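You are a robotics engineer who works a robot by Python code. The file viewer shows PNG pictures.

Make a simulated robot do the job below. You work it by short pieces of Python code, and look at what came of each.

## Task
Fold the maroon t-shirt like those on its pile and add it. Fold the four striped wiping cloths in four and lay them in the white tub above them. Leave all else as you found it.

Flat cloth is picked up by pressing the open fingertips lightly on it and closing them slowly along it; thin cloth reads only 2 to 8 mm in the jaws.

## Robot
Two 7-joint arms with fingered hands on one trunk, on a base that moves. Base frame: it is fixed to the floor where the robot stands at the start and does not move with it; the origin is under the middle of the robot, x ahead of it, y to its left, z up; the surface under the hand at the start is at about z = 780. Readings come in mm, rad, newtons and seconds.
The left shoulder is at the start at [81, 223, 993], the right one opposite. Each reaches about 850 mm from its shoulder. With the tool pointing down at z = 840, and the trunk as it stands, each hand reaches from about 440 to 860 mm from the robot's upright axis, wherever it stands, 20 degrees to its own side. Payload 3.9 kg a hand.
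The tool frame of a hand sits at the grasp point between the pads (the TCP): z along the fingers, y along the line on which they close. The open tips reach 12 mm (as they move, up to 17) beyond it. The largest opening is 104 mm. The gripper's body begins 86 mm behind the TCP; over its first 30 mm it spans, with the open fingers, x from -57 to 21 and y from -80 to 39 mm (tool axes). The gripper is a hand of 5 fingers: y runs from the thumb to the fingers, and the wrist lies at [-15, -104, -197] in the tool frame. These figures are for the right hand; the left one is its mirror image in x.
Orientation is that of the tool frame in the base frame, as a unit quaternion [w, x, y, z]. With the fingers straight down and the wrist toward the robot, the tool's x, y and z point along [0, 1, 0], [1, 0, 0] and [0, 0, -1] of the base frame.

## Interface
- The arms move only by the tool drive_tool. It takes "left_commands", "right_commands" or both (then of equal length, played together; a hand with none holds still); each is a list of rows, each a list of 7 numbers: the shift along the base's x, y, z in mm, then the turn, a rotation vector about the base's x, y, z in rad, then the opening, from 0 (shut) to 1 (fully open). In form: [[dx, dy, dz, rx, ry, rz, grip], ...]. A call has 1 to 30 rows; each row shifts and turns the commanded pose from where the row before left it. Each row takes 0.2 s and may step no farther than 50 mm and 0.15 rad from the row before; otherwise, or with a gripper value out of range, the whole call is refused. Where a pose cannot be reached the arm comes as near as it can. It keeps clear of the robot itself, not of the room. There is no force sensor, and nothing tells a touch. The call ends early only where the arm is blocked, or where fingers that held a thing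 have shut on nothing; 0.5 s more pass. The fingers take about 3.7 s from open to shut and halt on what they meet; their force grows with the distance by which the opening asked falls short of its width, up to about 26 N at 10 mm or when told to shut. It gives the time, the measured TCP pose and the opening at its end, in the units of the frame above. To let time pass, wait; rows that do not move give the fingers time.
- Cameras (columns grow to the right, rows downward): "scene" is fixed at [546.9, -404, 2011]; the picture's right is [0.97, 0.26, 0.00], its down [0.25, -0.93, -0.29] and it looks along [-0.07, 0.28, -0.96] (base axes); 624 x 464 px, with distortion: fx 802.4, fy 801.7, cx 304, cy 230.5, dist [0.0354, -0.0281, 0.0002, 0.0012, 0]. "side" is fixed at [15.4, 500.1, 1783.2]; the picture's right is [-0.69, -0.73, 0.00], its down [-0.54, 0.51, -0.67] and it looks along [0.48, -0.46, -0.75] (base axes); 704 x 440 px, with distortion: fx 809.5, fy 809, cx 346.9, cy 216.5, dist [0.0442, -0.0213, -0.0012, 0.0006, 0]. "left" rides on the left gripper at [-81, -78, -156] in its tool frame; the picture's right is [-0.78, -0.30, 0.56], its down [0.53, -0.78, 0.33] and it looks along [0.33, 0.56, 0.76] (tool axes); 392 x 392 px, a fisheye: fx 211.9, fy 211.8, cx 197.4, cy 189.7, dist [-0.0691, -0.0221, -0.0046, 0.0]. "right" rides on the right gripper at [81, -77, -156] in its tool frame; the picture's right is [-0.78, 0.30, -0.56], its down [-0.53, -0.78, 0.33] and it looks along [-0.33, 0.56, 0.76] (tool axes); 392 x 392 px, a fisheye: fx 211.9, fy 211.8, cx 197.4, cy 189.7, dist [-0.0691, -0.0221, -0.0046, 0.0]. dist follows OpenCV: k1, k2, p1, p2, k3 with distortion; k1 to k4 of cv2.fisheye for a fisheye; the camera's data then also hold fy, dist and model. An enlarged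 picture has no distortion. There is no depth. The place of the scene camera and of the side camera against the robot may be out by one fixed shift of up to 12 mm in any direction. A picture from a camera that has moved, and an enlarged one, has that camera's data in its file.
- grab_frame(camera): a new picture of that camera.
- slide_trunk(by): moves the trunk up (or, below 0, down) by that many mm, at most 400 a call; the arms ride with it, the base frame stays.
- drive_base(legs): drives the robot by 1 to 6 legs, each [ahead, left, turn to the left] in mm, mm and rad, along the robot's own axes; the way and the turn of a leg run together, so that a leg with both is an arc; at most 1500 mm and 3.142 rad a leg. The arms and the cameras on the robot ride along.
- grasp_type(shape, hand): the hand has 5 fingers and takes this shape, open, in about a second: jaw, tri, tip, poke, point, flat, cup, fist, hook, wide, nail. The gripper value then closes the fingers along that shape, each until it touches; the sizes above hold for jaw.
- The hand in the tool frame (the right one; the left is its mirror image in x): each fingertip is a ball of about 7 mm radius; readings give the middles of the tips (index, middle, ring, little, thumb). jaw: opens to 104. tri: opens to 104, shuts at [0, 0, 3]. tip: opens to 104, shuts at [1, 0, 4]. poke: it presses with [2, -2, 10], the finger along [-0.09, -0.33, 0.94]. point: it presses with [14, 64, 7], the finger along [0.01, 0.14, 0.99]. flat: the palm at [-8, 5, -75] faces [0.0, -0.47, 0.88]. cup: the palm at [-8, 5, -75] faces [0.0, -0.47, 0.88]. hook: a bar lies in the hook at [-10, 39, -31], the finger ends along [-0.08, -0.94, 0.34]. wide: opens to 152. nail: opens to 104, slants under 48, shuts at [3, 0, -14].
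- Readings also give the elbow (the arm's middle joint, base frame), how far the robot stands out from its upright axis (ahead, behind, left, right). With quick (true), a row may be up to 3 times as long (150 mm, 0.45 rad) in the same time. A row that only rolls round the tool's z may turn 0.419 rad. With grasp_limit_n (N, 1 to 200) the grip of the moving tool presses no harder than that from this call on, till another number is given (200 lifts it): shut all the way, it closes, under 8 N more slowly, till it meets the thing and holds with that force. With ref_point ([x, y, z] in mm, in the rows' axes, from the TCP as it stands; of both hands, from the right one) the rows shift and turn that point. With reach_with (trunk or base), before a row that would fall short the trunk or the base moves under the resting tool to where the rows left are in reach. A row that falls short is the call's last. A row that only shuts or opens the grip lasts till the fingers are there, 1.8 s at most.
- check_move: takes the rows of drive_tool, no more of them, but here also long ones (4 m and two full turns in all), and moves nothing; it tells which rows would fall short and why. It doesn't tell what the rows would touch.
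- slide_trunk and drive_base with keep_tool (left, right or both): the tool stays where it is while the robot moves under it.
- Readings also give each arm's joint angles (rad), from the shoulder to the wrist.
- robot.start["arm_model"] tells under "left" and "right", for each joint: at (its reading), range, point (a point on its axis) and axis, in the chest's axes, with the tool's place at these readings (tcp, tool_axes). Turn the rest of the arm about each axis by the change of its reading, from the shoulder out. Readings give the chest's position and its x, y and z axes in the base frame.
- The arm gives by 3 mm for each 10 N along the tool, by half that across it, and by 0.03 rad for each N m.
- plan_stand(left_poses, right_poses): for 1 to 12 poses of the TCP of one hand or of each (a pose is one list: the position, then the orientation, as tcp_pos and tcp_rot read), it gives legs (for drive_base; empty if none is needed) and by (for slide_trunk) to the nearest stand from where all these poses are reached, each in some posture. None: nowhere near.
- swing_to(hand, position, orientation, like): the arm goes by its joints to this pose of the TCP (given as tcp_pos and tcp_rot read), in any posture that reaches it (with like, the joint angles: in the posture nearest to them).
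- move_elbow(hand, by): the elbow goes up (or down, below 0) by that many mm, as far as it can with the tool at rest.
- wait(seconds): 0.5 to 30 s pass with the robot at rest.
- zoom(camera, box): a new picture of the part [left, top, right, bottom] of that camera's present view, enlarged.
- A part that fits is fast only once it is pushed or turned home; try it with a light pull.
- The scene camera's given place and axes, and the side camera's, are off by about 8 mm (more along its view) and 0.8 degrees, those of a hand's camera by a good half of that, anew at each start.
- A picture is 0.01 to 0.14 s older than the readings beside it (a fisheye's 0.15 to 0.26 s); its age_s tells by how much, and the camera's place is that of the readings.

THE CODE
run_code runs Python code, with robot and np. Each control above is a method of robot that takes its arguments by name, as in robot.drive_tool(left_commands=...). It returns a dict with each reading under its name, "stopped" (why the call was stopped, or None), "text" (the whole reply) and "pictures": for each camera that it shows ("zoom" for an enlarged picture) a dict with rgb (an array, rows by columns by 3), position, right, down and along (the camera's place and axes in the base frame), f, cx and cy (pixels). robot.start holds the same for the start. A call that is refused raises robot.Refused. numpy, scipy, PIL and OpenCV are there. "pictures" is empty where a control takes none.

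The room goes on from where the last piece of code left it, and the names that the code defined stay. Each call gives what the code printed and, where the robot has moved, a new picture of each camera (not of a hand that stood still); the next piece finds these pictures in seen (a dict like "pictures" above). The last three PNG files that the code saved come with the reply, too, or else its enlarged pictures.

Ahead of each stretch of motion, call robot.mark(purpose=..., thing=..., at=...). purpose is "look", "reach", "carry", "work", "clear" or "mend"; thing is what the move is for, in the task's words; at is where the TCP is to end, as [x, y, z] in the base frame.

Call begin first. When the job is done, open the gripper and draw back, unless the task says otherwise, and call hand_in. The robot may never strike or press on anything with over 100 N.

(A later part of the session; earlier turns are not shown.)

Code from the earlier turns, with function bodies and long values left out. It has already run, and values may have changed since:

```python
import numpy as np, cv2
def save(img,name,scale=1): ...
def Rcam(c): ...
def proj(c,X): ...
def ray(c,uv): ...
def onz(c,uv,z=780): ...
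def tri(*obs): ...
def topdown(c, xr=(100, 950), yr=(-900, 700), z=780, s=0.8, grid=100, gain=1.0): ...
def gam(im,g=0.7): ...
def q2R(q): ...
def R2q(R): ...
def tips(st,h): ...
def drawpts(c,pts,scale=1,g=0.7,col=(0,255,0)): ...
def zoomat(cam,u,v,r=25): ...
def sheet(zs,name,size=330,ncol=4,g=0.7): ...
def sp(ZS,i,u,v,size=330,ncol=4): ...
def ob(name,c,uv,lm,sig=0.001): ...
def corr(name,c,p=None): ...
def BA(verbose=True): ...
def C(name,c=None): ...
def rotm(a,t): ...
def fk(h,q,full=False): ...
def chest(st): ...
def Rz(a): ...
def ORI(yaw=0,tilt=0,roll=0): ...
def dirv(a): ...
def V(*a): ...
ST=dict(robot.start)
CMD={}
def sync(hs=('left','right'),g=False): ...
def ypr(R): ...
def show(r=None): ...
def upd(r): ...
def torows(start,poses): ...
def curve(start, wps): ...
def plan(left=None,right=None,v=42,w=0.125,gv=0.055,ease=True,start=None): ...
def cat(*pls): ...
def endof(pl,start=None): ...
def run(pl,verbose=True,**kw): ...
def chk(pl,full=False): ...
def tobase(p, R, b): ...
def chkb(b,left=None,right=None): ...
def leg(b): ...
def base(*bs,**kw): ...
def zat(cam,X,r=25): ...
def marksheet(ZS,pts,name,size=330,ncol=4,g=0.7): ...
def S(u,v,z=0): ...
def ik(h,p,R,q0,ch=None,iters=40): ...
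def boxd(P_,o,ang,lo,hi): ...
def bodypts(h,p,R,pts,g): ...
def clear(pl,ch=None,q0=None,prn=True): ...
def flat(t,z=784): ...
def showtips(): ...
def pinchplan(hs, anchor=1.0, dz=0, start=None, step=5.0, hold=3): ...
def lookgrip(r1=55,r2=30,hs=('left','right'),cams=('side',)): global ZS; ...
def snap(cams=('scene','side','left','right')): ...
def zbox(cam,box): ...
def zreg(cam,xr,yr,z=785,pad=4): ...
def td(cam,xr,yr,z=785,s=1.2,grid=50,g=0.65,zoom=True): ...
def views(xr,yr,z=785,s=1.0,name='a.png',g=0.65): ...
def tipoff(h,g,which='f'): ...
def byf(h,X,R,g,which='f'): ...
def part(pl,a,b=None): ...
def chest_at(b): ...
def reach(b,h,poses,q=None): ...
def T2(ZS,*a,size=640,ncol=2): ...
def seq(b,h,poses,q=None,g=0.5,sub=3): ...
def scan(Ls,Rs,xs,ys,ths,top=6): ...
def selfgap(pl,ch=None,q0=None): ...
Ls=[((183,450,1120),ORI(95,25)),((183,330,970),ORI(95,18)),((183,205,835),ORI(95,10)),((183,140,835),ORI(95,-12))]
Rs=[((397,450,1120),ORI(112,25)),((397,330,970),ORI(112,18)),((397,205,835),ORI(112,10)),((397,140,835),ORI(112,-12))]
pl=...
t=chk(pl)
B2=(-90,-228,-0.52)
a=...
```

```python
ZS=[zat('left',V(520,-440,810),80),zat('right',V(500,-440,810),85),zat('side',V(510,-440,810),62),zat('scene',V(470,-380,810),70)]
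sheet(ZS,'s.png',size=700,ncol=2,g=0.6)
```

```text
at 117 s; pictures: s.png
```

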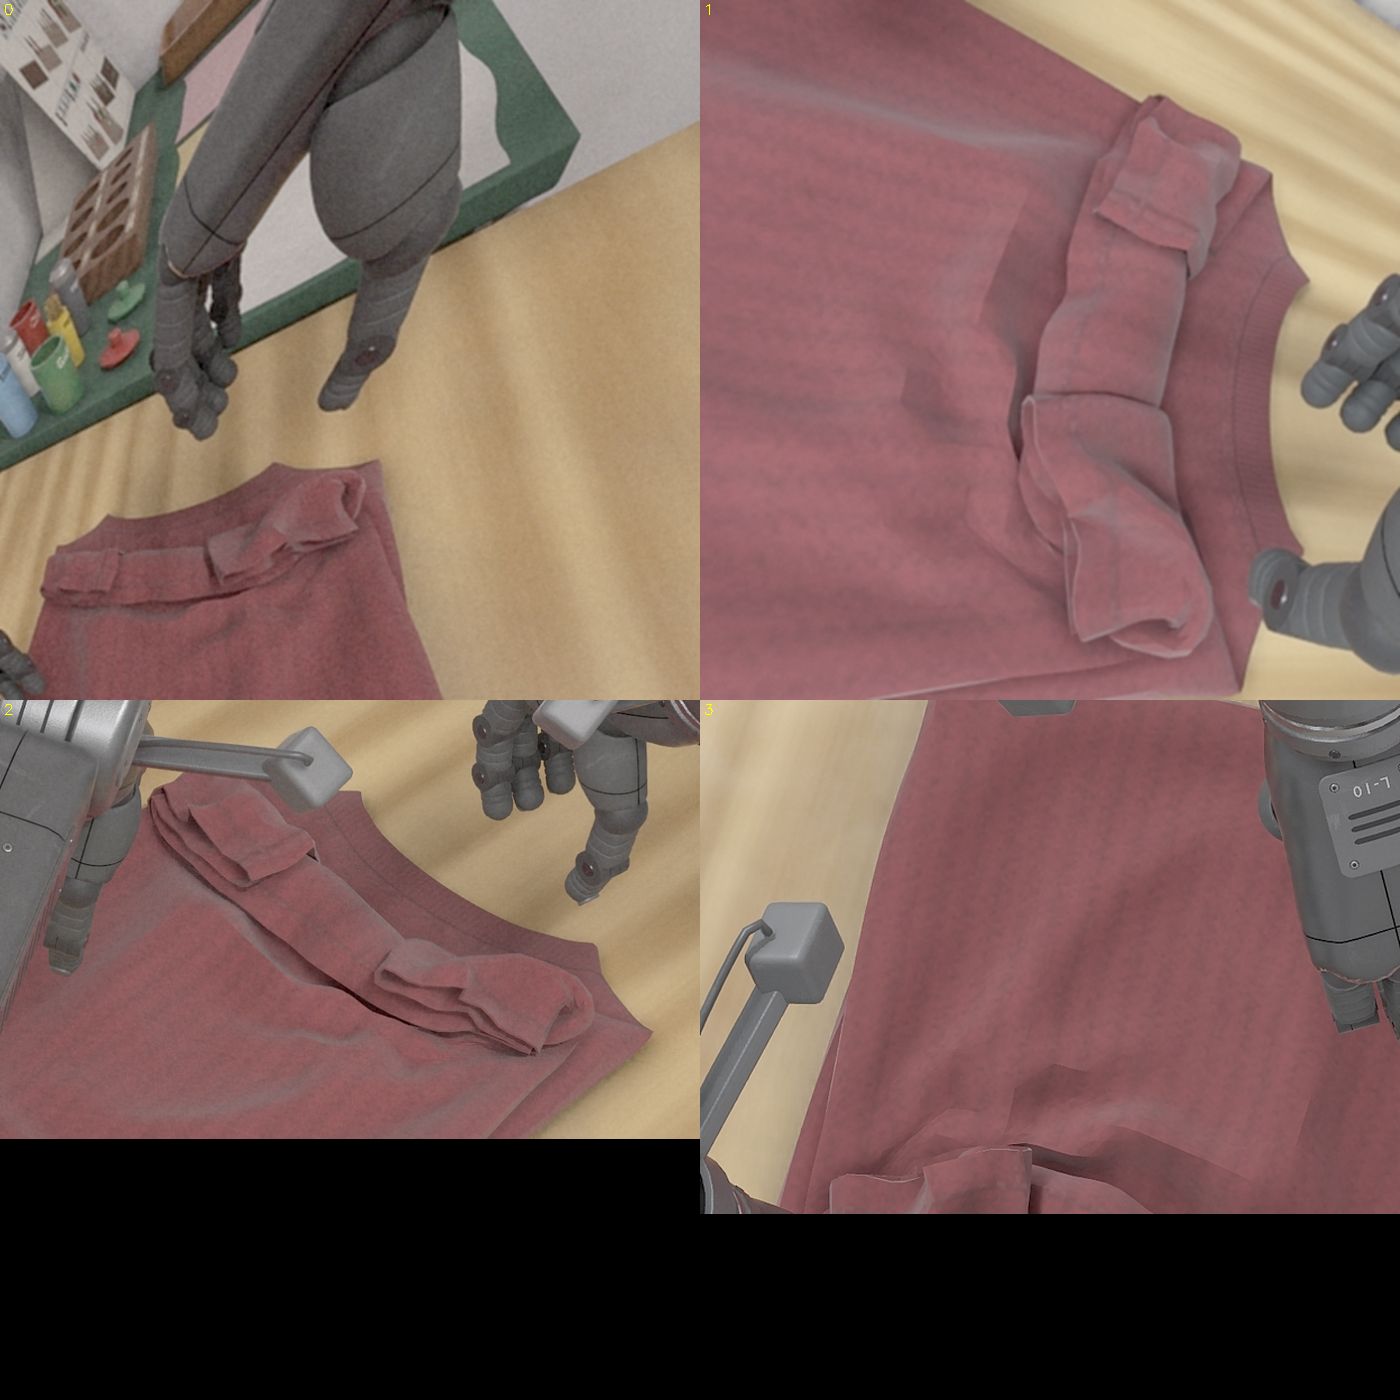

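```python
kw=dict(size=700,ncol=2)
print('near hem corner',T2(ZS,(1,1080,641),(2,536,1050),(0,359,531),**kw))
print('near flap tip',T2(ZS,(1,1027,400),(2,380,968),(3,1030,1150),**kw))
print('far flap tip',T2(ZS,(1,1096,210),(2,249,878),(0,112,586),**kw))
print('far corner',T2(ZS,(1,1150,100),(2,152,796),(0,43,595),**kw))
print('shoulder near',T2(ZS,(1,1240,694),(2,652,1032),(0,380,461),**kw))
print('collar near',T2(ZS,(2,594,944),(0,274,463),**kw))
print('collar far',T2(ZS,(1,1308,281),(2,360,792),(0,107,515),**kw))
print('far sh',T2(ZS,(1,1270,172),(0,56,548),**kw))
print('ear fold near',T2(ZS,(1,1190,652),(2,590,1020),**kw))
print('dip end',T2(ZS,(1,1019,455),(2,405,1022),(3,1008,1146),**kw))
```

```text
near hem corner (array([ 392.7, -428.9,  814.6]), [2.3, 1.9, 0.9])
near flap tip (array([ 466.1, -397.5,  837.3]), [2.4, 0.7, 1.9])
far flap tip (array([ 550.3, -414.2,  826.8]), [0.2, 4.2, 4.3])
far corner (array([ 632.4, -435.4,  812.5]), [0.3, 2.0, 1.7])
shoulder near (array([ 369.7, -500.4,  792.5]), [3.3, 2.0, 1.8])
collar near (array([ 427.1, -534.5,  787.7]), [0.5, 0.5])
collar far (array([ 582.1, -552.3,  777.3]), [0.8, 0.9, 0.1])
far sh (array([ 644.2, -520.6,  783.9]), [0.3, 0.3])
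ear fold near (array([ 387.6, -469.3,  811.3]), [3.2, 3.2])
dip end (array([ 452.6, -400.5,  810.9]), [2.6, 3.6, 5.8])
at 117 s; pictures: none, as the robot has not moved
```

```python
robot.mark(purpose='work',thing='smooth the hem of the maroon t-shirt',at=[598,-505,812])
RL=ORI(-80,-10); RR=ORI(-60,-10)
pl=plan(left=[byf('left',(596,-365,850),ORI(-72,-6),0.4),byf('left',(598,-388,813),RL,0.35),byf('left',(597,-460,810),RL,0.35)],
        right=[byf('right',(436,-385,868),ORI(-50,-6),0.4),byf('right',(432,-376,814),RR,0.35),byf('right',(426,-455,811),RR,0.35)],v=[32,16,17])
clear(pl); print(selfgap(pl)); t=chk(pl); print(t[:300])
if t.startswith('every'):
    r=run(pl); snap(); lookgrip(90,60)
```

```text
left shelf,tub,wall,table,-ep,-er min [119.24 155.77 200.2  122.15  -0.21  -0.  ] at [ 0  0 11 12 12  8] of 13 q [ 1.86  0.43 -1.54  0.9   1.76 -1.21 -0.43]
right shelf,tub,wall,table,-ep,-er min [306.85 354.7  368.22 123.15  -0.23  -0.  ] at [ 4  4  0 12  9  7] of 13 q [ 1.84 -0.01 -1.49  1.39  1.13 -1.8   1.85]
[50. 16. 10. 17. 20. 21. 21. 21. 18. 19. 22. 21. 19.]
every row is in reach
left fingertips at the last pose, as now bent (base frame): [[590.0, -467.0, 810.0], [607.0, -465.0, 810.0], [622.0, -463.0, 814.0], [638.0, -464.0, 825.0], [585.0, -407.0, 821.0]]
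right fingertips at the last pose, as now bent (base frame): [[434.0, -456.0, 810.0], [419.0, -46
t 120.4 stopped None base [-93.6, -225.4, -0.531] chest [-54.1, -246.6, 1005.9]
  left [590.8, -437.8, 819.1] [-79.9  -9.9  -0. ] w 36.9 cmd [ 590.8 -436.1  818.6] elb [412.0, -122.0, 1012.0] q [1.862, 0.436, -1.531, 0.916, 1.752, -1.204, -0.415]
  right [414.6, -434.5, 819.3] [-60.2  -9.9  -0.1] w 36.6 cmd [ 415.4 -432.7  819.6] elb [156.0, -602.0, 1036.0] q [1.936, -0.009, -1.604, 1.403, 1.246, -1.719, 1.901]
at 121 s; pictures: scene, right, left, side, s.png
```

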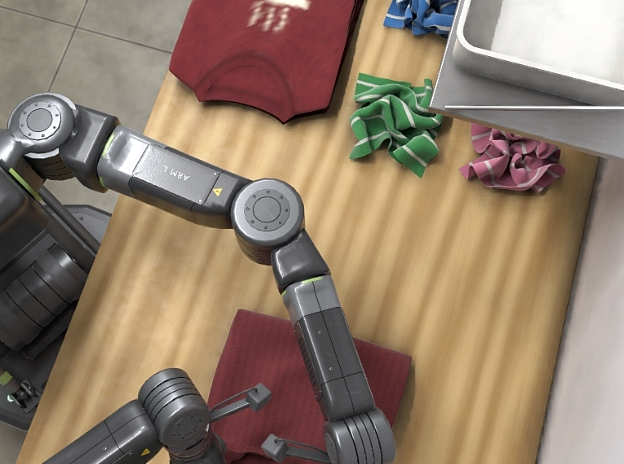

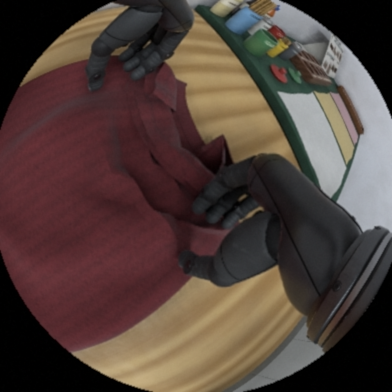

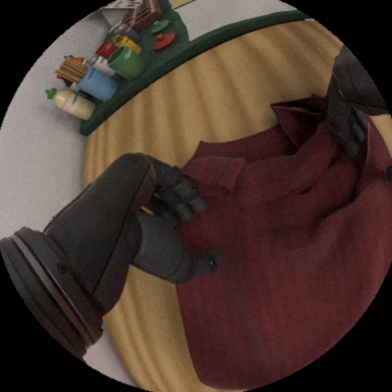

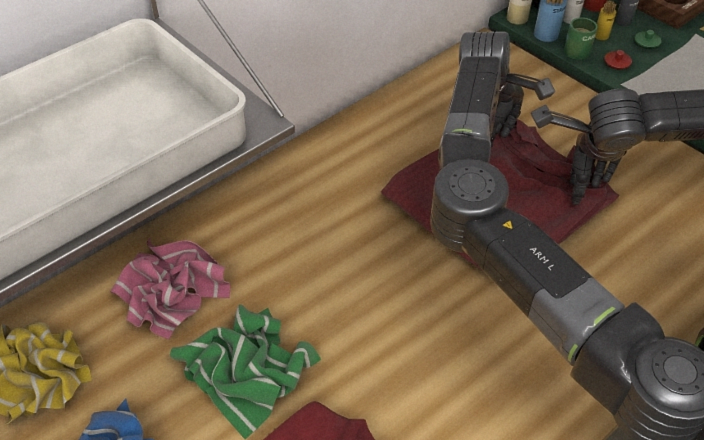

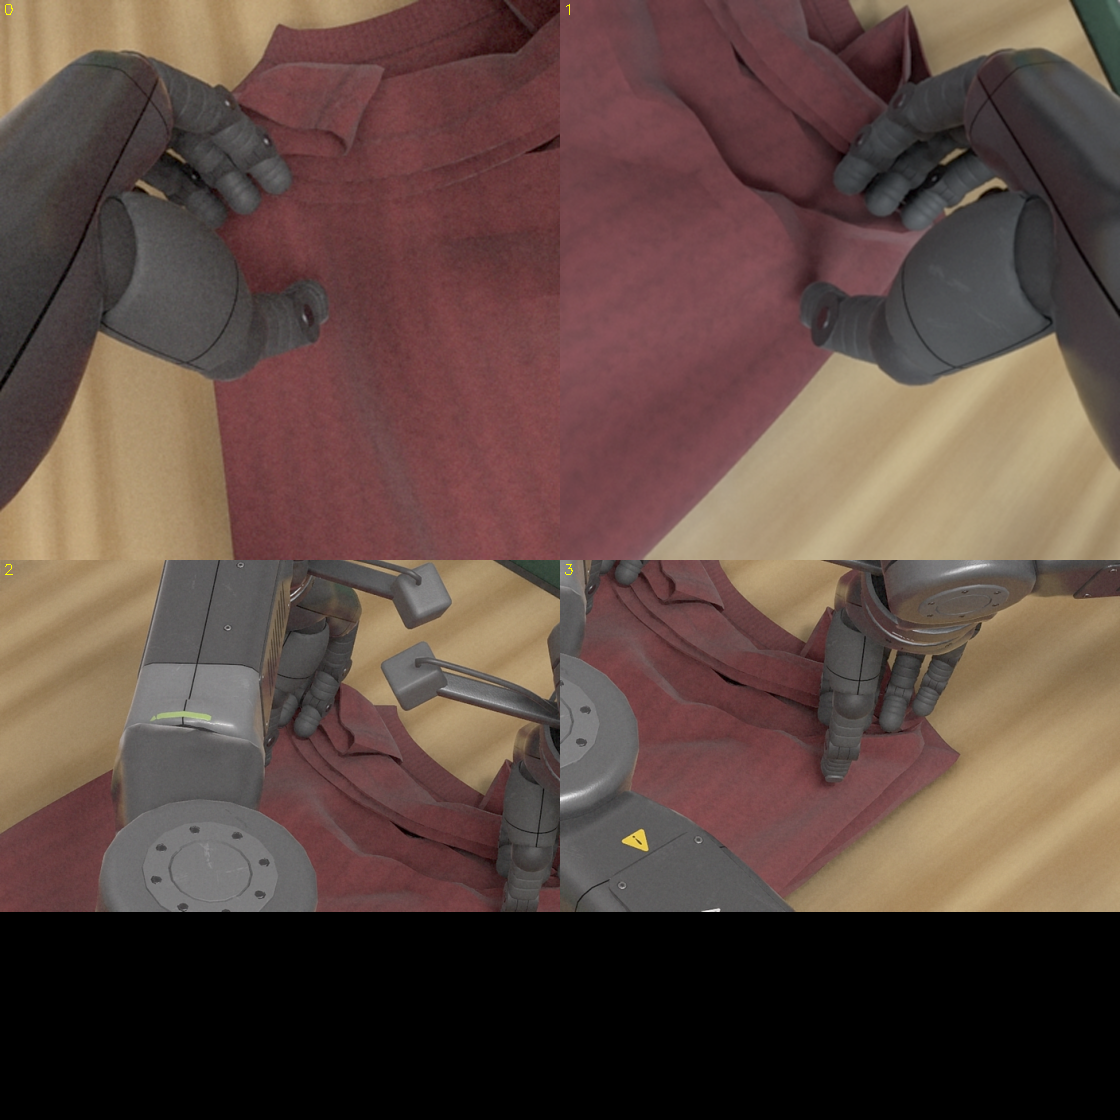

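```python
pl=plan(left=[byf('left',(596,-500,807.5),ORI(-78,-6),0.35),byf('left',(594,-548,805),ORI(-76,-2),0.35),byf('left',(598,-548,850),ORI(-76,2),0.5)],
        right=[byf('right',(422,-495,809),ORI(-60,-8),0.35),byf('right',(418,-545,805),ORI(-60,-5),0.35),byf('right',(415,-545,850),ORI(-60,0),0.5)],v=[16,16,25])
clear(pl); print(selfgap(pl)); t=chk(pl); print(t[:300])
if t.startswith('every'):
    r=run(pl); snap(); lookgrip(100,65)
```

```text
left shelf,tub,wall,table,-ep,-er min [190.18 232.99 201.33 107.83  -0.21  -0.  ] at [0 0 0 6 5 1] of 10 q [ 1.87  0.33 -1.48  0.84  1.74 -1.03 -0.33]
right shelf,tub,wall,table,-ep,-er min [398.32 447.17 377.08 111.78  -0.25  -0.  ] at [0 0 0 6 1 7] of 10 q [ 2.02  0.17 -1.65  1.57  1.16 -1.74  1.87]
[19. 18. 17. 17. 16. 16. 18. 21. 25. 27.]
every row is in reach
left fingertips at the last pose, as now bent (base frame): [[588.0, -543.0, 851.0], [604.0, -539.0, 851.0], [620.0, -536.0, 855.0], [636.0, -533.0, 867.0], [581.0, -492.0, 850.0]]
right fingertips at the last pose, as now bent (base frame): [[417.0, -535.0, 850.0], [402.0, -54
t 123.1 stopped None base [-93.6, -225.4, -0.531] chest [-54.2, -247.3, 1005.7]
  left [588.0, -517.4, 853.2] [-76.    2.    0.1] w 50.8 cmd [ 587.9 -515.9  853. ] elb [405.0, -153.0, 1016.0] q [1.871, 0.337, -1.482, 0.864, 1.735, -1.03, -0.318]
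  right [399.4, -517.2, 853.9] [-60.1  -0.2   0.1] w 51.1 cmd [ 400.  -515.   854.2] elb [121.0, -652.0, 1060.0] q [2.016, 0.178, -1.639, 1.585, 1.155, -1.747, 1.876]
at 123 s; pictures: scene, right, left, side, s.png
```

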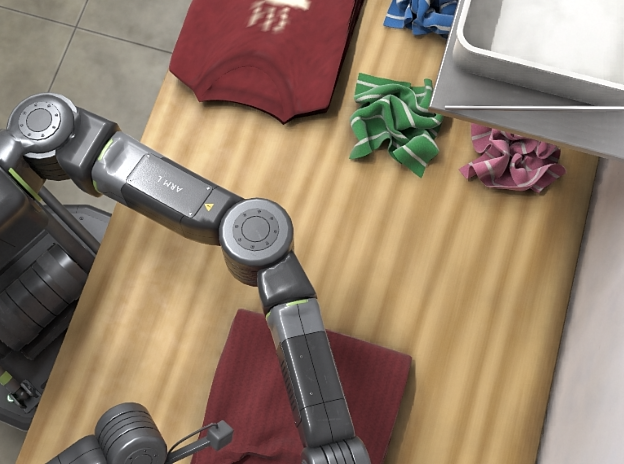

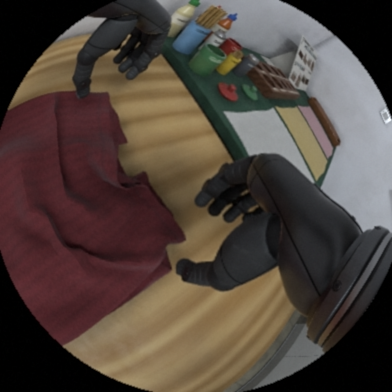

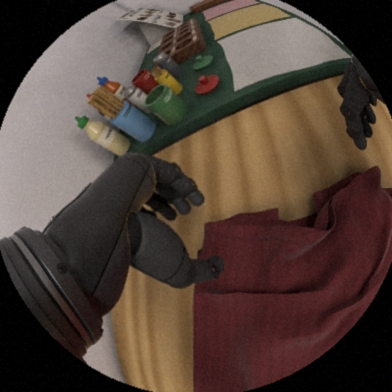

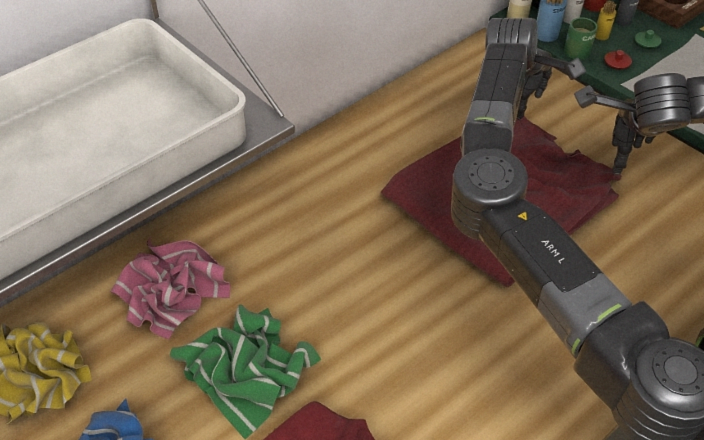

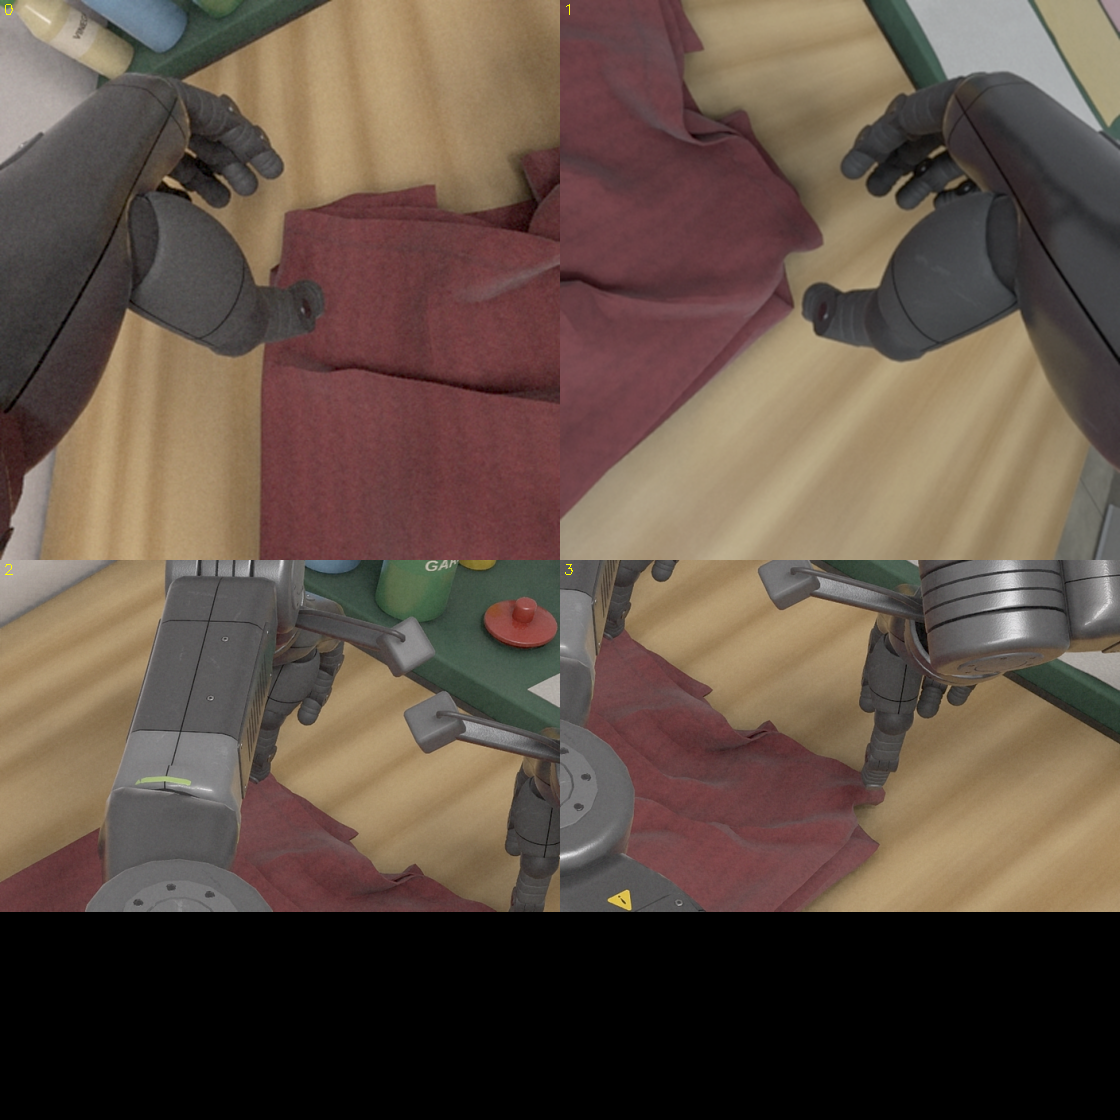

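```python
def tdh(cam,xr,yr,z=790,s=1.5,g=0.62,pad=4):
    c=zreg(cam,xr,yr,z,pad); c['rgb']=gam(c['rgb'],g); return topdown(C(cam,c),xr=xr,yr=yr,z=z,s=s,grid=50)
def tdraw(cam,xr,yr,z=790,s=1.5,g=0.62):
    c=dict(seen[cam]); c['rgb']=gam(c['rgb'],g); return topdown(C(cam,c),xr=xr,yr=yr,z=z,s=s,grid=50)
xr,yr=(320,700),(-620,-170)
save(np.vstack([np.hstack([tdraw('left',xr,yr,795),tdraw('right',xr,yr,795)]),np.hstack([td('side',xr,yr,795,1.5),td('scene',xr,yr,795,1.5)])]),'a.png')
ZS=[zat('left',V(510,-490,800),62),zat('right',V(480,-490,800),70)]
sheet(ZS,'s.png',size=700,ncol=2,g=0.55)
```

```text
at 123 s; pictures: a.png, s.png
```

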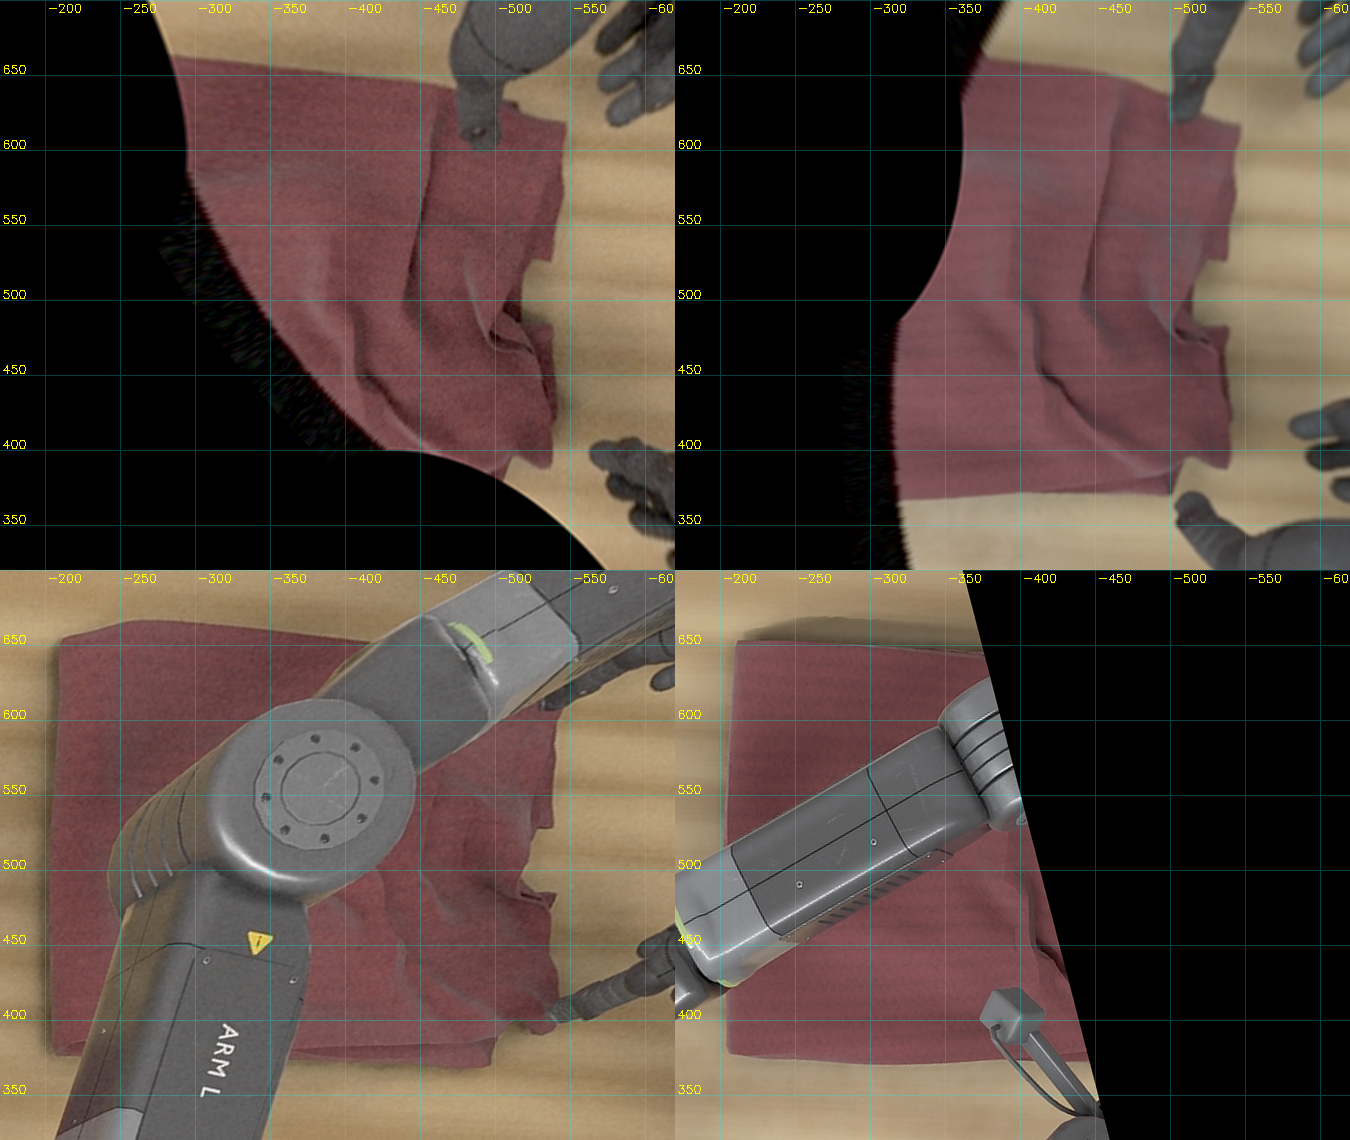

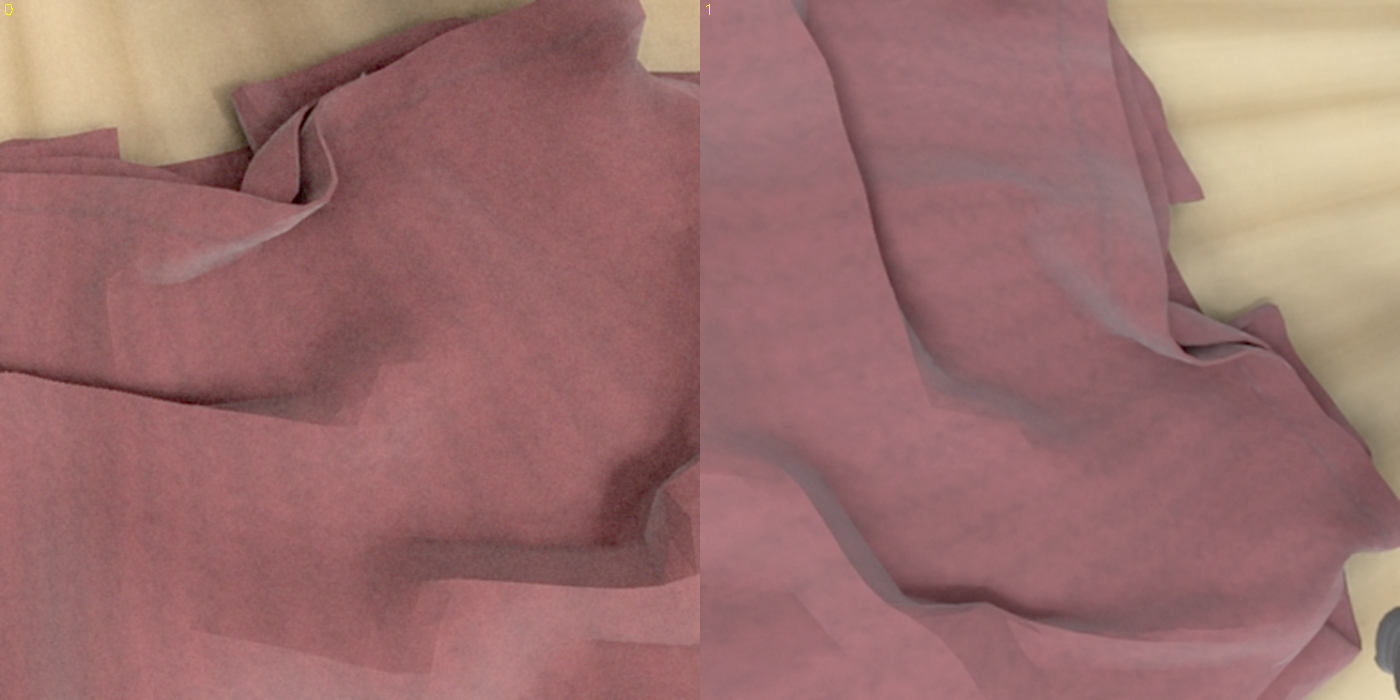

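```python
robot.mark(purpose='reach',thing='shoulders of the folded maroon t-shirt',at=[600,-497,794])
RL=ORI(-84,0.5); RR=ORI(-66,0.5); gL=V(602,-497,0); gR=V(414,-489,0)
p1=plan(left=[(gL+V(0,0,830),RL,0.55),(gL+V(0,0,804),),(gL+V(0,0,793.3),)],right=[(gR+V(0,0,830),RR,0.55),(gR+V(0,0,804),),(gR+V(0,0,793.3),)],v=[22,14,6])
p2=pinchplan(['left','right'],1.0,start=endof(p1))
clear(cat(p1,p2)); print(selfgap(cat(p1,p2))); t=chk(cat(p1,p2)); print(t[:200])
```

```text
left shelf,tub,wall,table,-ep,-er min [205.08 247.68 187.08  87.79  -0.15  -0.  ] at [18 18  6  6  3  7] of 22 q [ 1.75  0.41 -1.44  0.85  1.81 -1.05 -0.6 ]
right shelf,tub,wall,table,-ep,-er min [417.73 464.9  380.22  87.79  -0.21  -0.  ] at [18 18  2  6  3  2] of 22 q [ 1.91  0.01 -1.7   1.5   1.11 -1.78  2.08]
[27. 25. 24. 24. 24. 24. 24. 25. 25. 25. 26. 26. 27. 27. 28. 28. 29. 29. 30. 30. 30. 30.]
every row is in reach
left fingertips at the last pose, as now bent (base frame): [[597.0, -505.0, 790.0], [614.0, -503.0, 790.0], [630.0, -502.0, 794.0], [646.0, -502.0, 806.0], [596.0, -438.0, 791.0
at 123 s; pictures: scene, side
```

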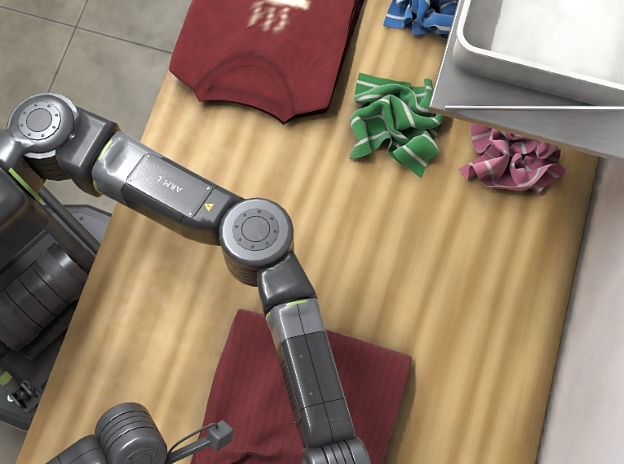

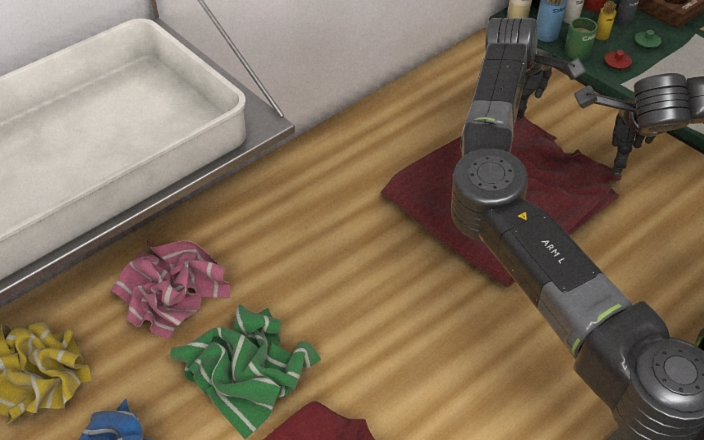

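```python
r=run(p1); showtips()
robot.mark(purpose='carry',thing='folded maroon t-shirt onto its pile',at=[195,200,835])
r=run(p2,grasp_limit_n=18); showtips()
pL,pR=CMD['left'][0].copy(),CMD['right'][0].copy()
p3=plan(left=[(pL+V(2,12,35),),(pL+V(3,30,85),ORI(-84,8))],right=[(pR+V(-2,12,35),),(pR+V(-3,30,85),ORI(-66,8))],v=[14,22])
r=run(p3); snap(); showtips(); lookgrip(90,60)
```

```text
t 125.0 stopped None base [-93.6, -225.4, -0.531] chest [-55.8, -246.5, 1005.3]
  left [601.3, -499.1, 798.3] [-83.9   0.2   0.2] w 56.7 cmd [ 602.  -497.   793.3] elb [403.0, -165.0, 983.0] q [1.765, 0.302, -1.41, 0.7, 1.791, -1.077, -0.632]
  right [413.2, -490.4, 798.0] [-66.1   0.2   0.4] w 57.4 cmd [ 414.  -489.   793.3] elb [148.0, -620.0, 1029.0] q [1.925, 0.051, -1.705, 1.475, 1.107, -1.744, 2.023]
  left [[-6.4, 35.0, 3.9], [10.8, 36.2, 4.6], [26.5, 36.4, 0.1], [43.8, 38.0, -12.8], [1.2, -37.1, 2.8]] z [794.5 793.9 798.5 811.4 795.3]
  right [[5.9, 34.5, 3.7], [-11.5, 35.4, 3.9], [-29.0, 36.4, 0.2], [-43.0, 37.9, -11.9], [-0.4, -36.6, 3.3]] z [794.5 794.1 797.7 809.7 794.6]
t 128.7 stopped None base [-93.6, -225.4, -0.531] chest [-55.2, -247.0, 1005.0]
  left [598.3, -473.7, 797.6] [-84.    0.9   0.1] w 10.8 cmd [ 599.2 -470.5  793.3] elb [412.0, -127.0, 982.0] q [1.763, 0.422, -1.44, 0.869, 1.806, -1.045, -0.585]
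  right [402.8, -468.5, 797.5] [-66.3   1.1   0.1] w 14.3 cmd [ 403.2 -464.7  793.3] elb [154.0, -609.0, 1028.0] q [1.922, 0.014, -1.698, 1.511, 1.108, -1.794, 2.084]
  left [[-5.0, 12.7, 4.0], [11.9, 13.4, 2.9], [27.2, 9.1, 1.5], [43.8, 9.9, -12.3], [-0.7, -6.5, 0.2]] z [793.8 794.9 796.3 810.1 797.3]
  right [[5.6, 15.3, 4.4], [-10.1, 15.2, 4.2], [-28.3, 11.6, 1.6], [-43.1, 11.5, -12.7], [3.2, -6.2, -0.3]] z [793.4 793.6 796.1 810.3 797.7]
t 130.9 stopped None base [-93.6, -225.4, -0.531] chest [-53.6, -246.6, 1004.7]
  left [602.2, -441.8, 879.4] [-83.8   8.2   0.1] w 6.5 cmd [ 602.2 -440.5  878.3] elb [416.0, -73.0, 1007.0] q [1.843, 0.585, -1.374, 1.042, 1.866, -1.066, -0.552]
  right [399.5, -437.1, 878.3] [-66.1   7.9   0.1] w 13.9 cmd [ 400.2 -434.7  878.3] elb [159.0, -573.0, 1083.0] q [2.094, -0.089, -1.66, 1.501, 1.194, -1.922, 2.101]
  left [[-6.2, 11.3, 4.0], [11.0, 11.9, 4.9], [28.0, 5.4, 0.3], [42.0, 7.2, -12.7], [-1.5, -4.8, 1.3]] z [877.  876.3 879.9 893.1 877.4]
  right [[6.2, 15.3, 4.4], [-11.4, 14.1, 3.0], [-27.5, 9.8, 0.2], [-43.1, 11.5, -12.7], [3.2, -6.2, -0.3]] z [876.  877.2 879.4 892.4 877.8]
at 134 s; pictures: scene, right, left, side, s.png
```

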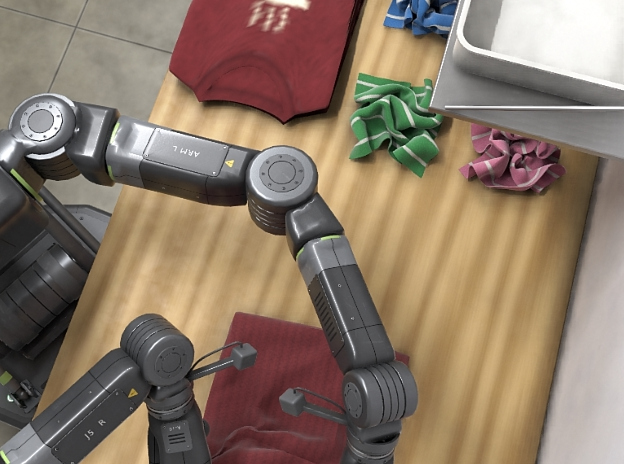

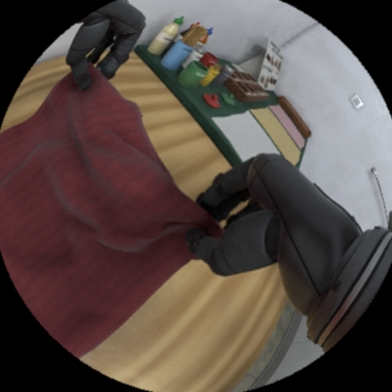

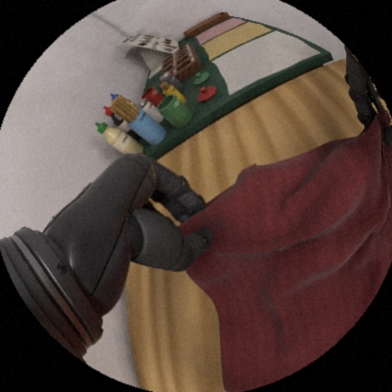

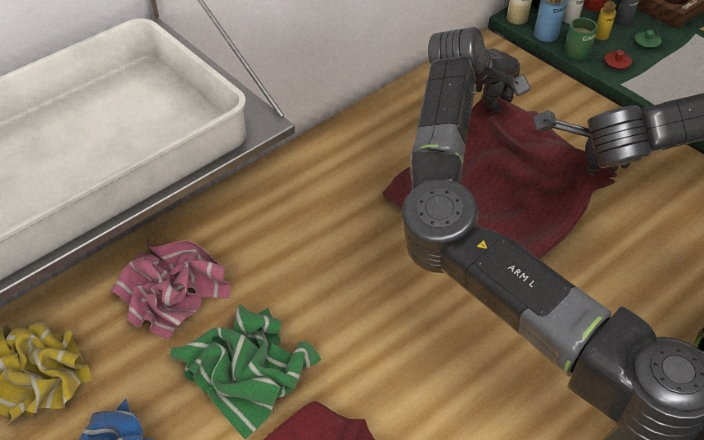

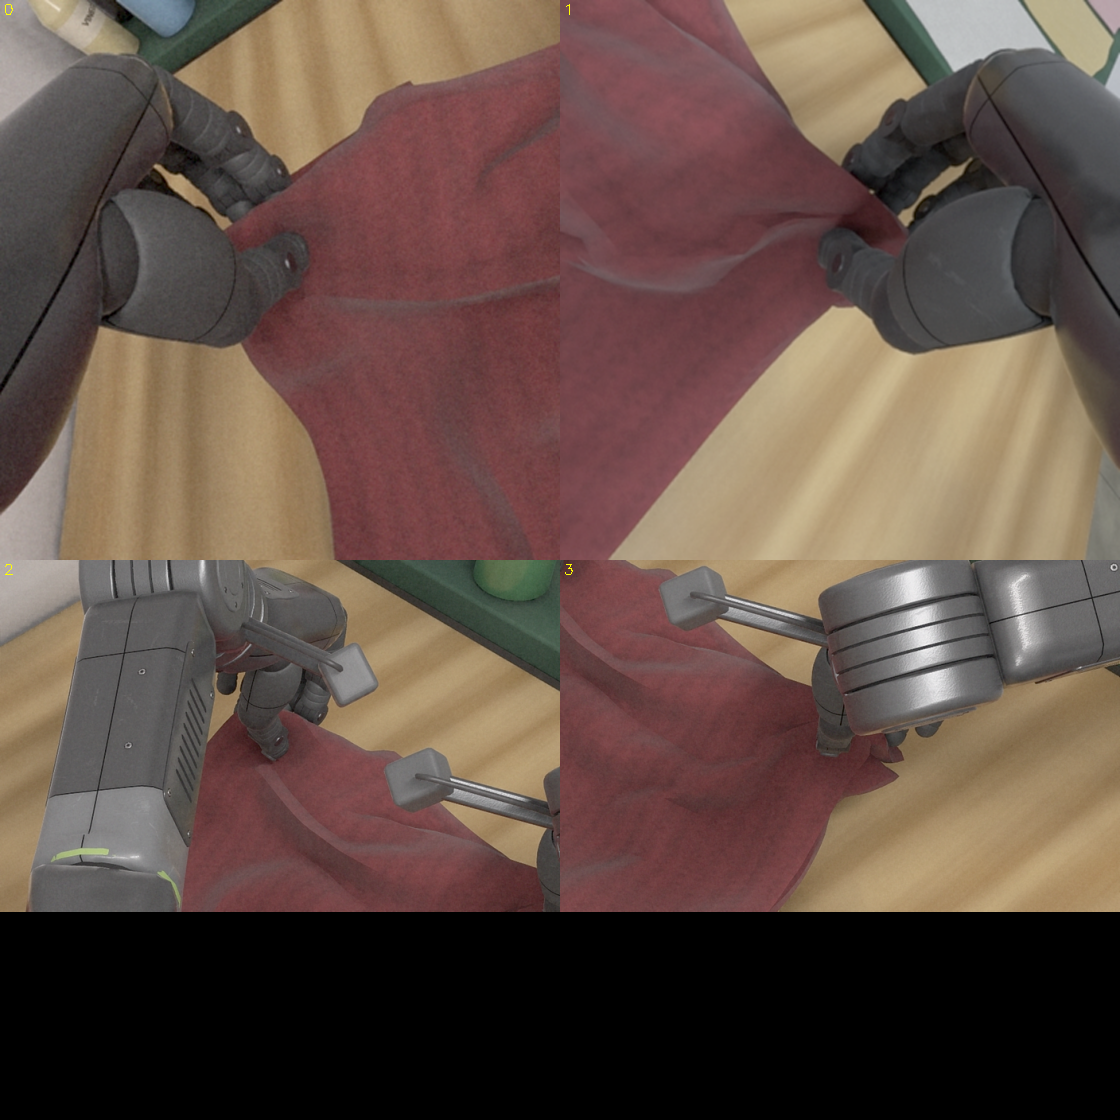

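```python
def pair(M,phi,d,yl,yr,tilt,tiltR=None):
    M=np.asarray(M,float); return (M+dirv(phi)*d/2,ORI(yl,tilt)),(M-dirv(phi)*d/2,ORI(yr,tilt if tiltR is None else tiltR))
def pplan(ws,**kw): return plan(left=[w[0] for w in ws],right=[w[1] for w in ws],**kw)
D=204
W=[pair((495,-360,990),3,D,-80,-60,18),pair((475,-320,1095),18,D,-68,-45,24),pair((445,-370,1128),60,D,-35,-6,25)]
plA=pplan(W,v=32,w=0.09)
qA=clear(plA); print(selfgap(plA)); print(chk(plA)[:200])
def ride(state,b0,b1):
    M=rotm([0,0,1],b1[2]-b0[2]); return {h:[M@(state[h][0]-V(b0[0],b0[1],0))+V(b1[0],b1[1],0),M@state[h][1],state[h][2]] for h in state}
for B3 in[(-120,0,0.72),(-125,-30,0.8),(-130,30,0.6),(-110,-40,0.75)]:
    s3=ride(endof(plA),ST['robot x, y, heading'],B3); print(B3,[(s3[h][0].round(),ypr(s3[h][1])) for h in s3])
    W2=[pair((296,480,1110),181,D,72,113,25),pair((297,340,965),181,D,72,113,18),pair((300,212,838),181,D,72,113,10),pair((300,150,838),181,D,72,113,-10)]
    plB=pplan(W2,start=s3)
    clear(plB,chest_at(B3),qA); print(selfgap(plB,chest_at(B3),dict(qA)).min())
```

```text
left shelf,tub,wall,table,-ep,-er min [ 82.35 118.78 194.57 161.7   -0.14  -0.  ] at [6 7 0 0 0 0] of 17 q [ 2.4   1.04 -1.35  1.93  1.31 -1.41  0.84]
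right shelf,tub,wall,table,-ep,-er min [279.55 322.12 408.53 175.17  -0.01  -0.  ] at [ 4  4  0  0 15 15] of 17 q [ 2.22  0.34 -1.17  1.73  1.13 -1.44  1.  ]
[42. 46. 49. 51. 52. 54. 57. 60. 60. 59. 57. 55. 54. 54. 58. 66. 72.]
every row is in reach
left fingertips at the last pose, as now bent (base frame): [[502.0, -296.0, 1130.0], [513.0, -281.0, 1129.0], [516.0, -262.0, 1131.0], [522.0, -248.0, 1143.0], [491.0, -281.0, 1
(-120, 0, 0.72) [(array([ 119.,  542., 1128.]), array([36.7, 25. , -0. ])), (array([ 254.,  390., 1128.]), array([65.7, 25. ,  0. ]))]
left shelf,tub,wall,table,-ep,-er min [315.9  329.7  591.48 121.81  -0.02  -0.  ] at [21 21 21 17 11 15] of 22 q [ 1.96 -0.16 -1.48  1.9   1.47 -1.98  2.55]
right shelf,tub,wall,table,-ep,-er min [ 45.05  53.06 336.95  73.37  -4.23  -0.01] at [12 11  8 17  7  7] of 22 q [ 1.51  1.   -0.99  1.84  1.7  -1.49 -0.44]
40.0
(-125, -30, 0.8) [(array([  70.,  529., 1128.]), array([41.3, 25. ,  0. ])), (array([ 217.,  388., 1128.]), array([70.3, 25. ,  0. ]))]
left shelf,tub,wall,table,-ep,-er min [315.9  329.7  591.48 122.05  -0.28  -0.  ] at [20 20 20 16 20 20] of 21 q [ 1.95 -0.15 -1.48  1.86  1.41 -1.96  2.41]
right shelf,tub,wall,table,-ep,-er min [ -26.98  -17.67  265.64  122.05 -226.61   -0.46] at [16 16 16 16 20 17] of 21 q [ 2.1  -0.01 -0.87  0.03  1.24 -1.86 -1.44]
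-36.0
(-130, 30, 0.6) [(array([ 172.,  540., 1128.]), array([29.8, 25. ,  0. ])), (array([ 288.,  372., 1128.]), array([58.8, 25. ,  0. ]))]
left shelf,tub,wall,table,-ep,-er min [315.9  329.7  591.48 121.88  -0.02  -0.  ] at [22 22 22 18 16 16] of 23 q [ 1.97 -0.15 -1.49  1.91  1.53 -2.    2.67]
right shelf,tub,wall,table,-ep,-er min [ -34.86  -21.32  256.71  121.88 -208.12   -0.42] at [18 19 18 18 22 19] of 23 q [ 2.08 -0.1  -0.85  0.03  1.26 -1.87 -1.51]
-49.0
(-110, -40, 0.75) [(array([ 112.,  509., 1128.]), array([38.4, 25. , -0. ])), (array([ 253.,  361., 1128.]), array([67.4, 25. ,  0. ]))]
left shelf,tub,wall,table,-ep,-er min [315.9  329.7  591.48 122.54  -0.02  -0.  ] at [20 20 20 16 10 14] of 21 q [ 1.95 -0.06 -1.48  1.97  1.44 -1.98  2.48]
right shelf,tub,wall,table,-ep,-er min [ 45.05  53.03 337.69  72.92 -13.72  -0.03] at [11 10  9 16  7  7] of 21 q [ 1.55  0.93 -1.03  1.81  1.66 -1.48 -0.38]
40.0
at 138 s; pictures: scene, side
```

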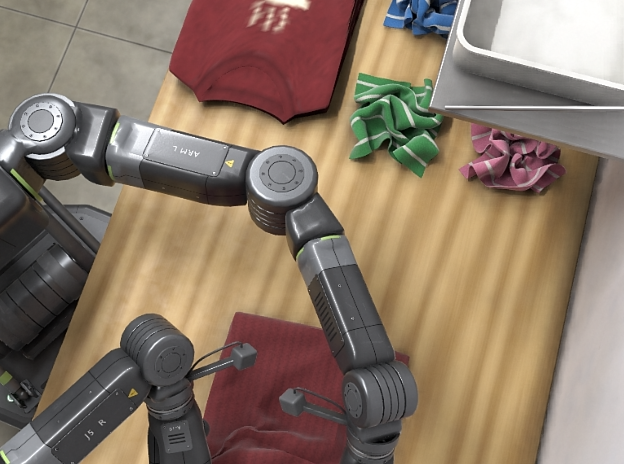

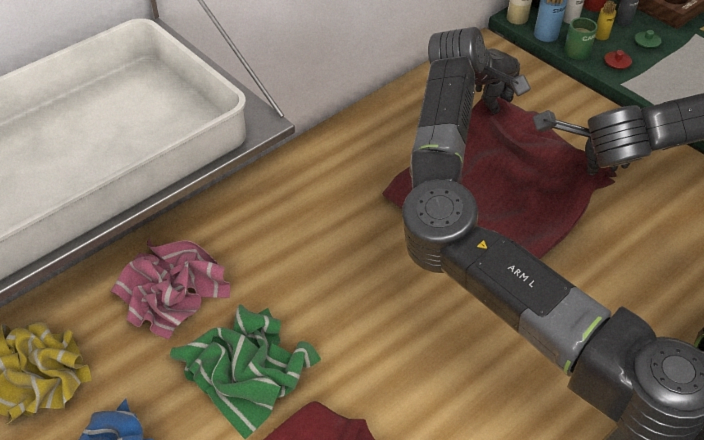

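```python
def W2f(yl,yr): return [pair((295,475,1112),181,D,yl,yr,32),pair((297,340,965),181,D,yl,yr,22),pair((300,212,838),181,D,yl,yr,10),pair((300,140,838),181,D,yl,yr,-8)]
res=[]
for yl,yr in[(65,104)]:
  for x in(-100,-125):
    for y in(-20,20,60):
      for th in(0.66,0.76,0.86):
        B3=(x,y,th); s3=ride(endof(plA),ST['robot x, y, heading'],B3); W2=W2f(yl,yr)
        a=seq(B3,'left',[s3['left'][:2]]+[w[0] for w in W2],qA['left'],g=0.1); c=seq(B3,'right',[s3['right'][:2]]+[w[1] for w in W2],qA['right'],g=0.1)
        res.append((min(a[0],c[0])-(a[2]+c[2])/50,B3,a[:4],c[:4],a[4].round(2)))
res.sort(key=lambda o:-o[0])
for o in res[:8]: print(o[1:])
```

```text
((-125, -20, 0.86), (0.04, 6, 0, 327), (0.47, 4, 0, 65), array([ 1.95, -0.26, -1.48,  1.84,  1.34, -1.95,  2.3 ]))
((-100, -20, 0.86), (0.03, 6, 0, 327), (0.47, 4, 0, 65), array([ 1.96, -0.23, -1.47,  1.93,  1.38, -1.96,  2.37]))
((-125, 20, 0.86), (0.03, 6, 0, 327), (0.49, 4, 0, 65), array([ 1.97, -0.37, -1.48,  1.78,  1.37, -1.96,  2.36]))
((-100, 20, 0.86), (0.02, 6, 0, 327), (0.4, 4, 0, 65), array([ 1.98, -0.35, -1.47,  1.88,  1.41, -1.97,  2.44]))
((-100, -20, 0.76), (0.01, 6, 0, 327), (0.42, 4, 0, 65), array([ 1.95, -0.15, -1.47,  2.  ,  1.41, -1.99,  2.46]))
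((-125, -20, 0.76), (0.01, 6, 0, 327), (0.28, 4, 0, 65), array([ 1.94, -0.17, -1.48,  1.91,  1.36, -1.99,  2.38]))
((-125, 20, 0.76), (0.01, 6, 0, 327), (0.52, 4, 0, 65), array([ 1.95, -0.29, -1.47,  1.85,  1.39, -1.99,  2.44]))
((-100, -20, 0.66), (0.0, 6, 0, 327), (0.21, 4, 0, 65), array([ 1.96, -0.06, -1.48,  2.07,  1.46, -2.  ,  2.55]))
at 138 s; pictures: none, as the robot has not moved
```

```python
r=run(plA); snap()
a=zbox('side',[330,0,704,330]); save(gam(a['rgb'],0.6),'b.png',1.5)
ZS=[zbox('left',[0,0,392,392]),zbox('right',[0,0,392,392])]; sheet(ZS,'s.png',size=600,ncol=2,g=0.6)
```

```text
t 145.9 stopped None base [-93.6, -225.4, -0.531] chest [-55.0, -246.1, 1005.2]
  left [496.5, -281.7, 1129.1] [-34.7  25.1  -0.1] w 6.2 cmd [ 496.  -281.7 1128. ] elb [356.0, 87.0, 1100.0] q [2.389, 1.037, -1.328, 1.936, 1.307, -1.419, 0.838]
  right [393.7, -460.5, 1127.3] [-6.2 24.7  0.4] w 13.3 cmd [ 394.  -458.3 1128. ] elb [28.9, -680.0, 1173.0] q [2.412, 0.398, -1.405, 1.73, 1.271, -1.264, 1.07]
at 149 s; pictures: scene, right, left, side, b.png, s.png
```

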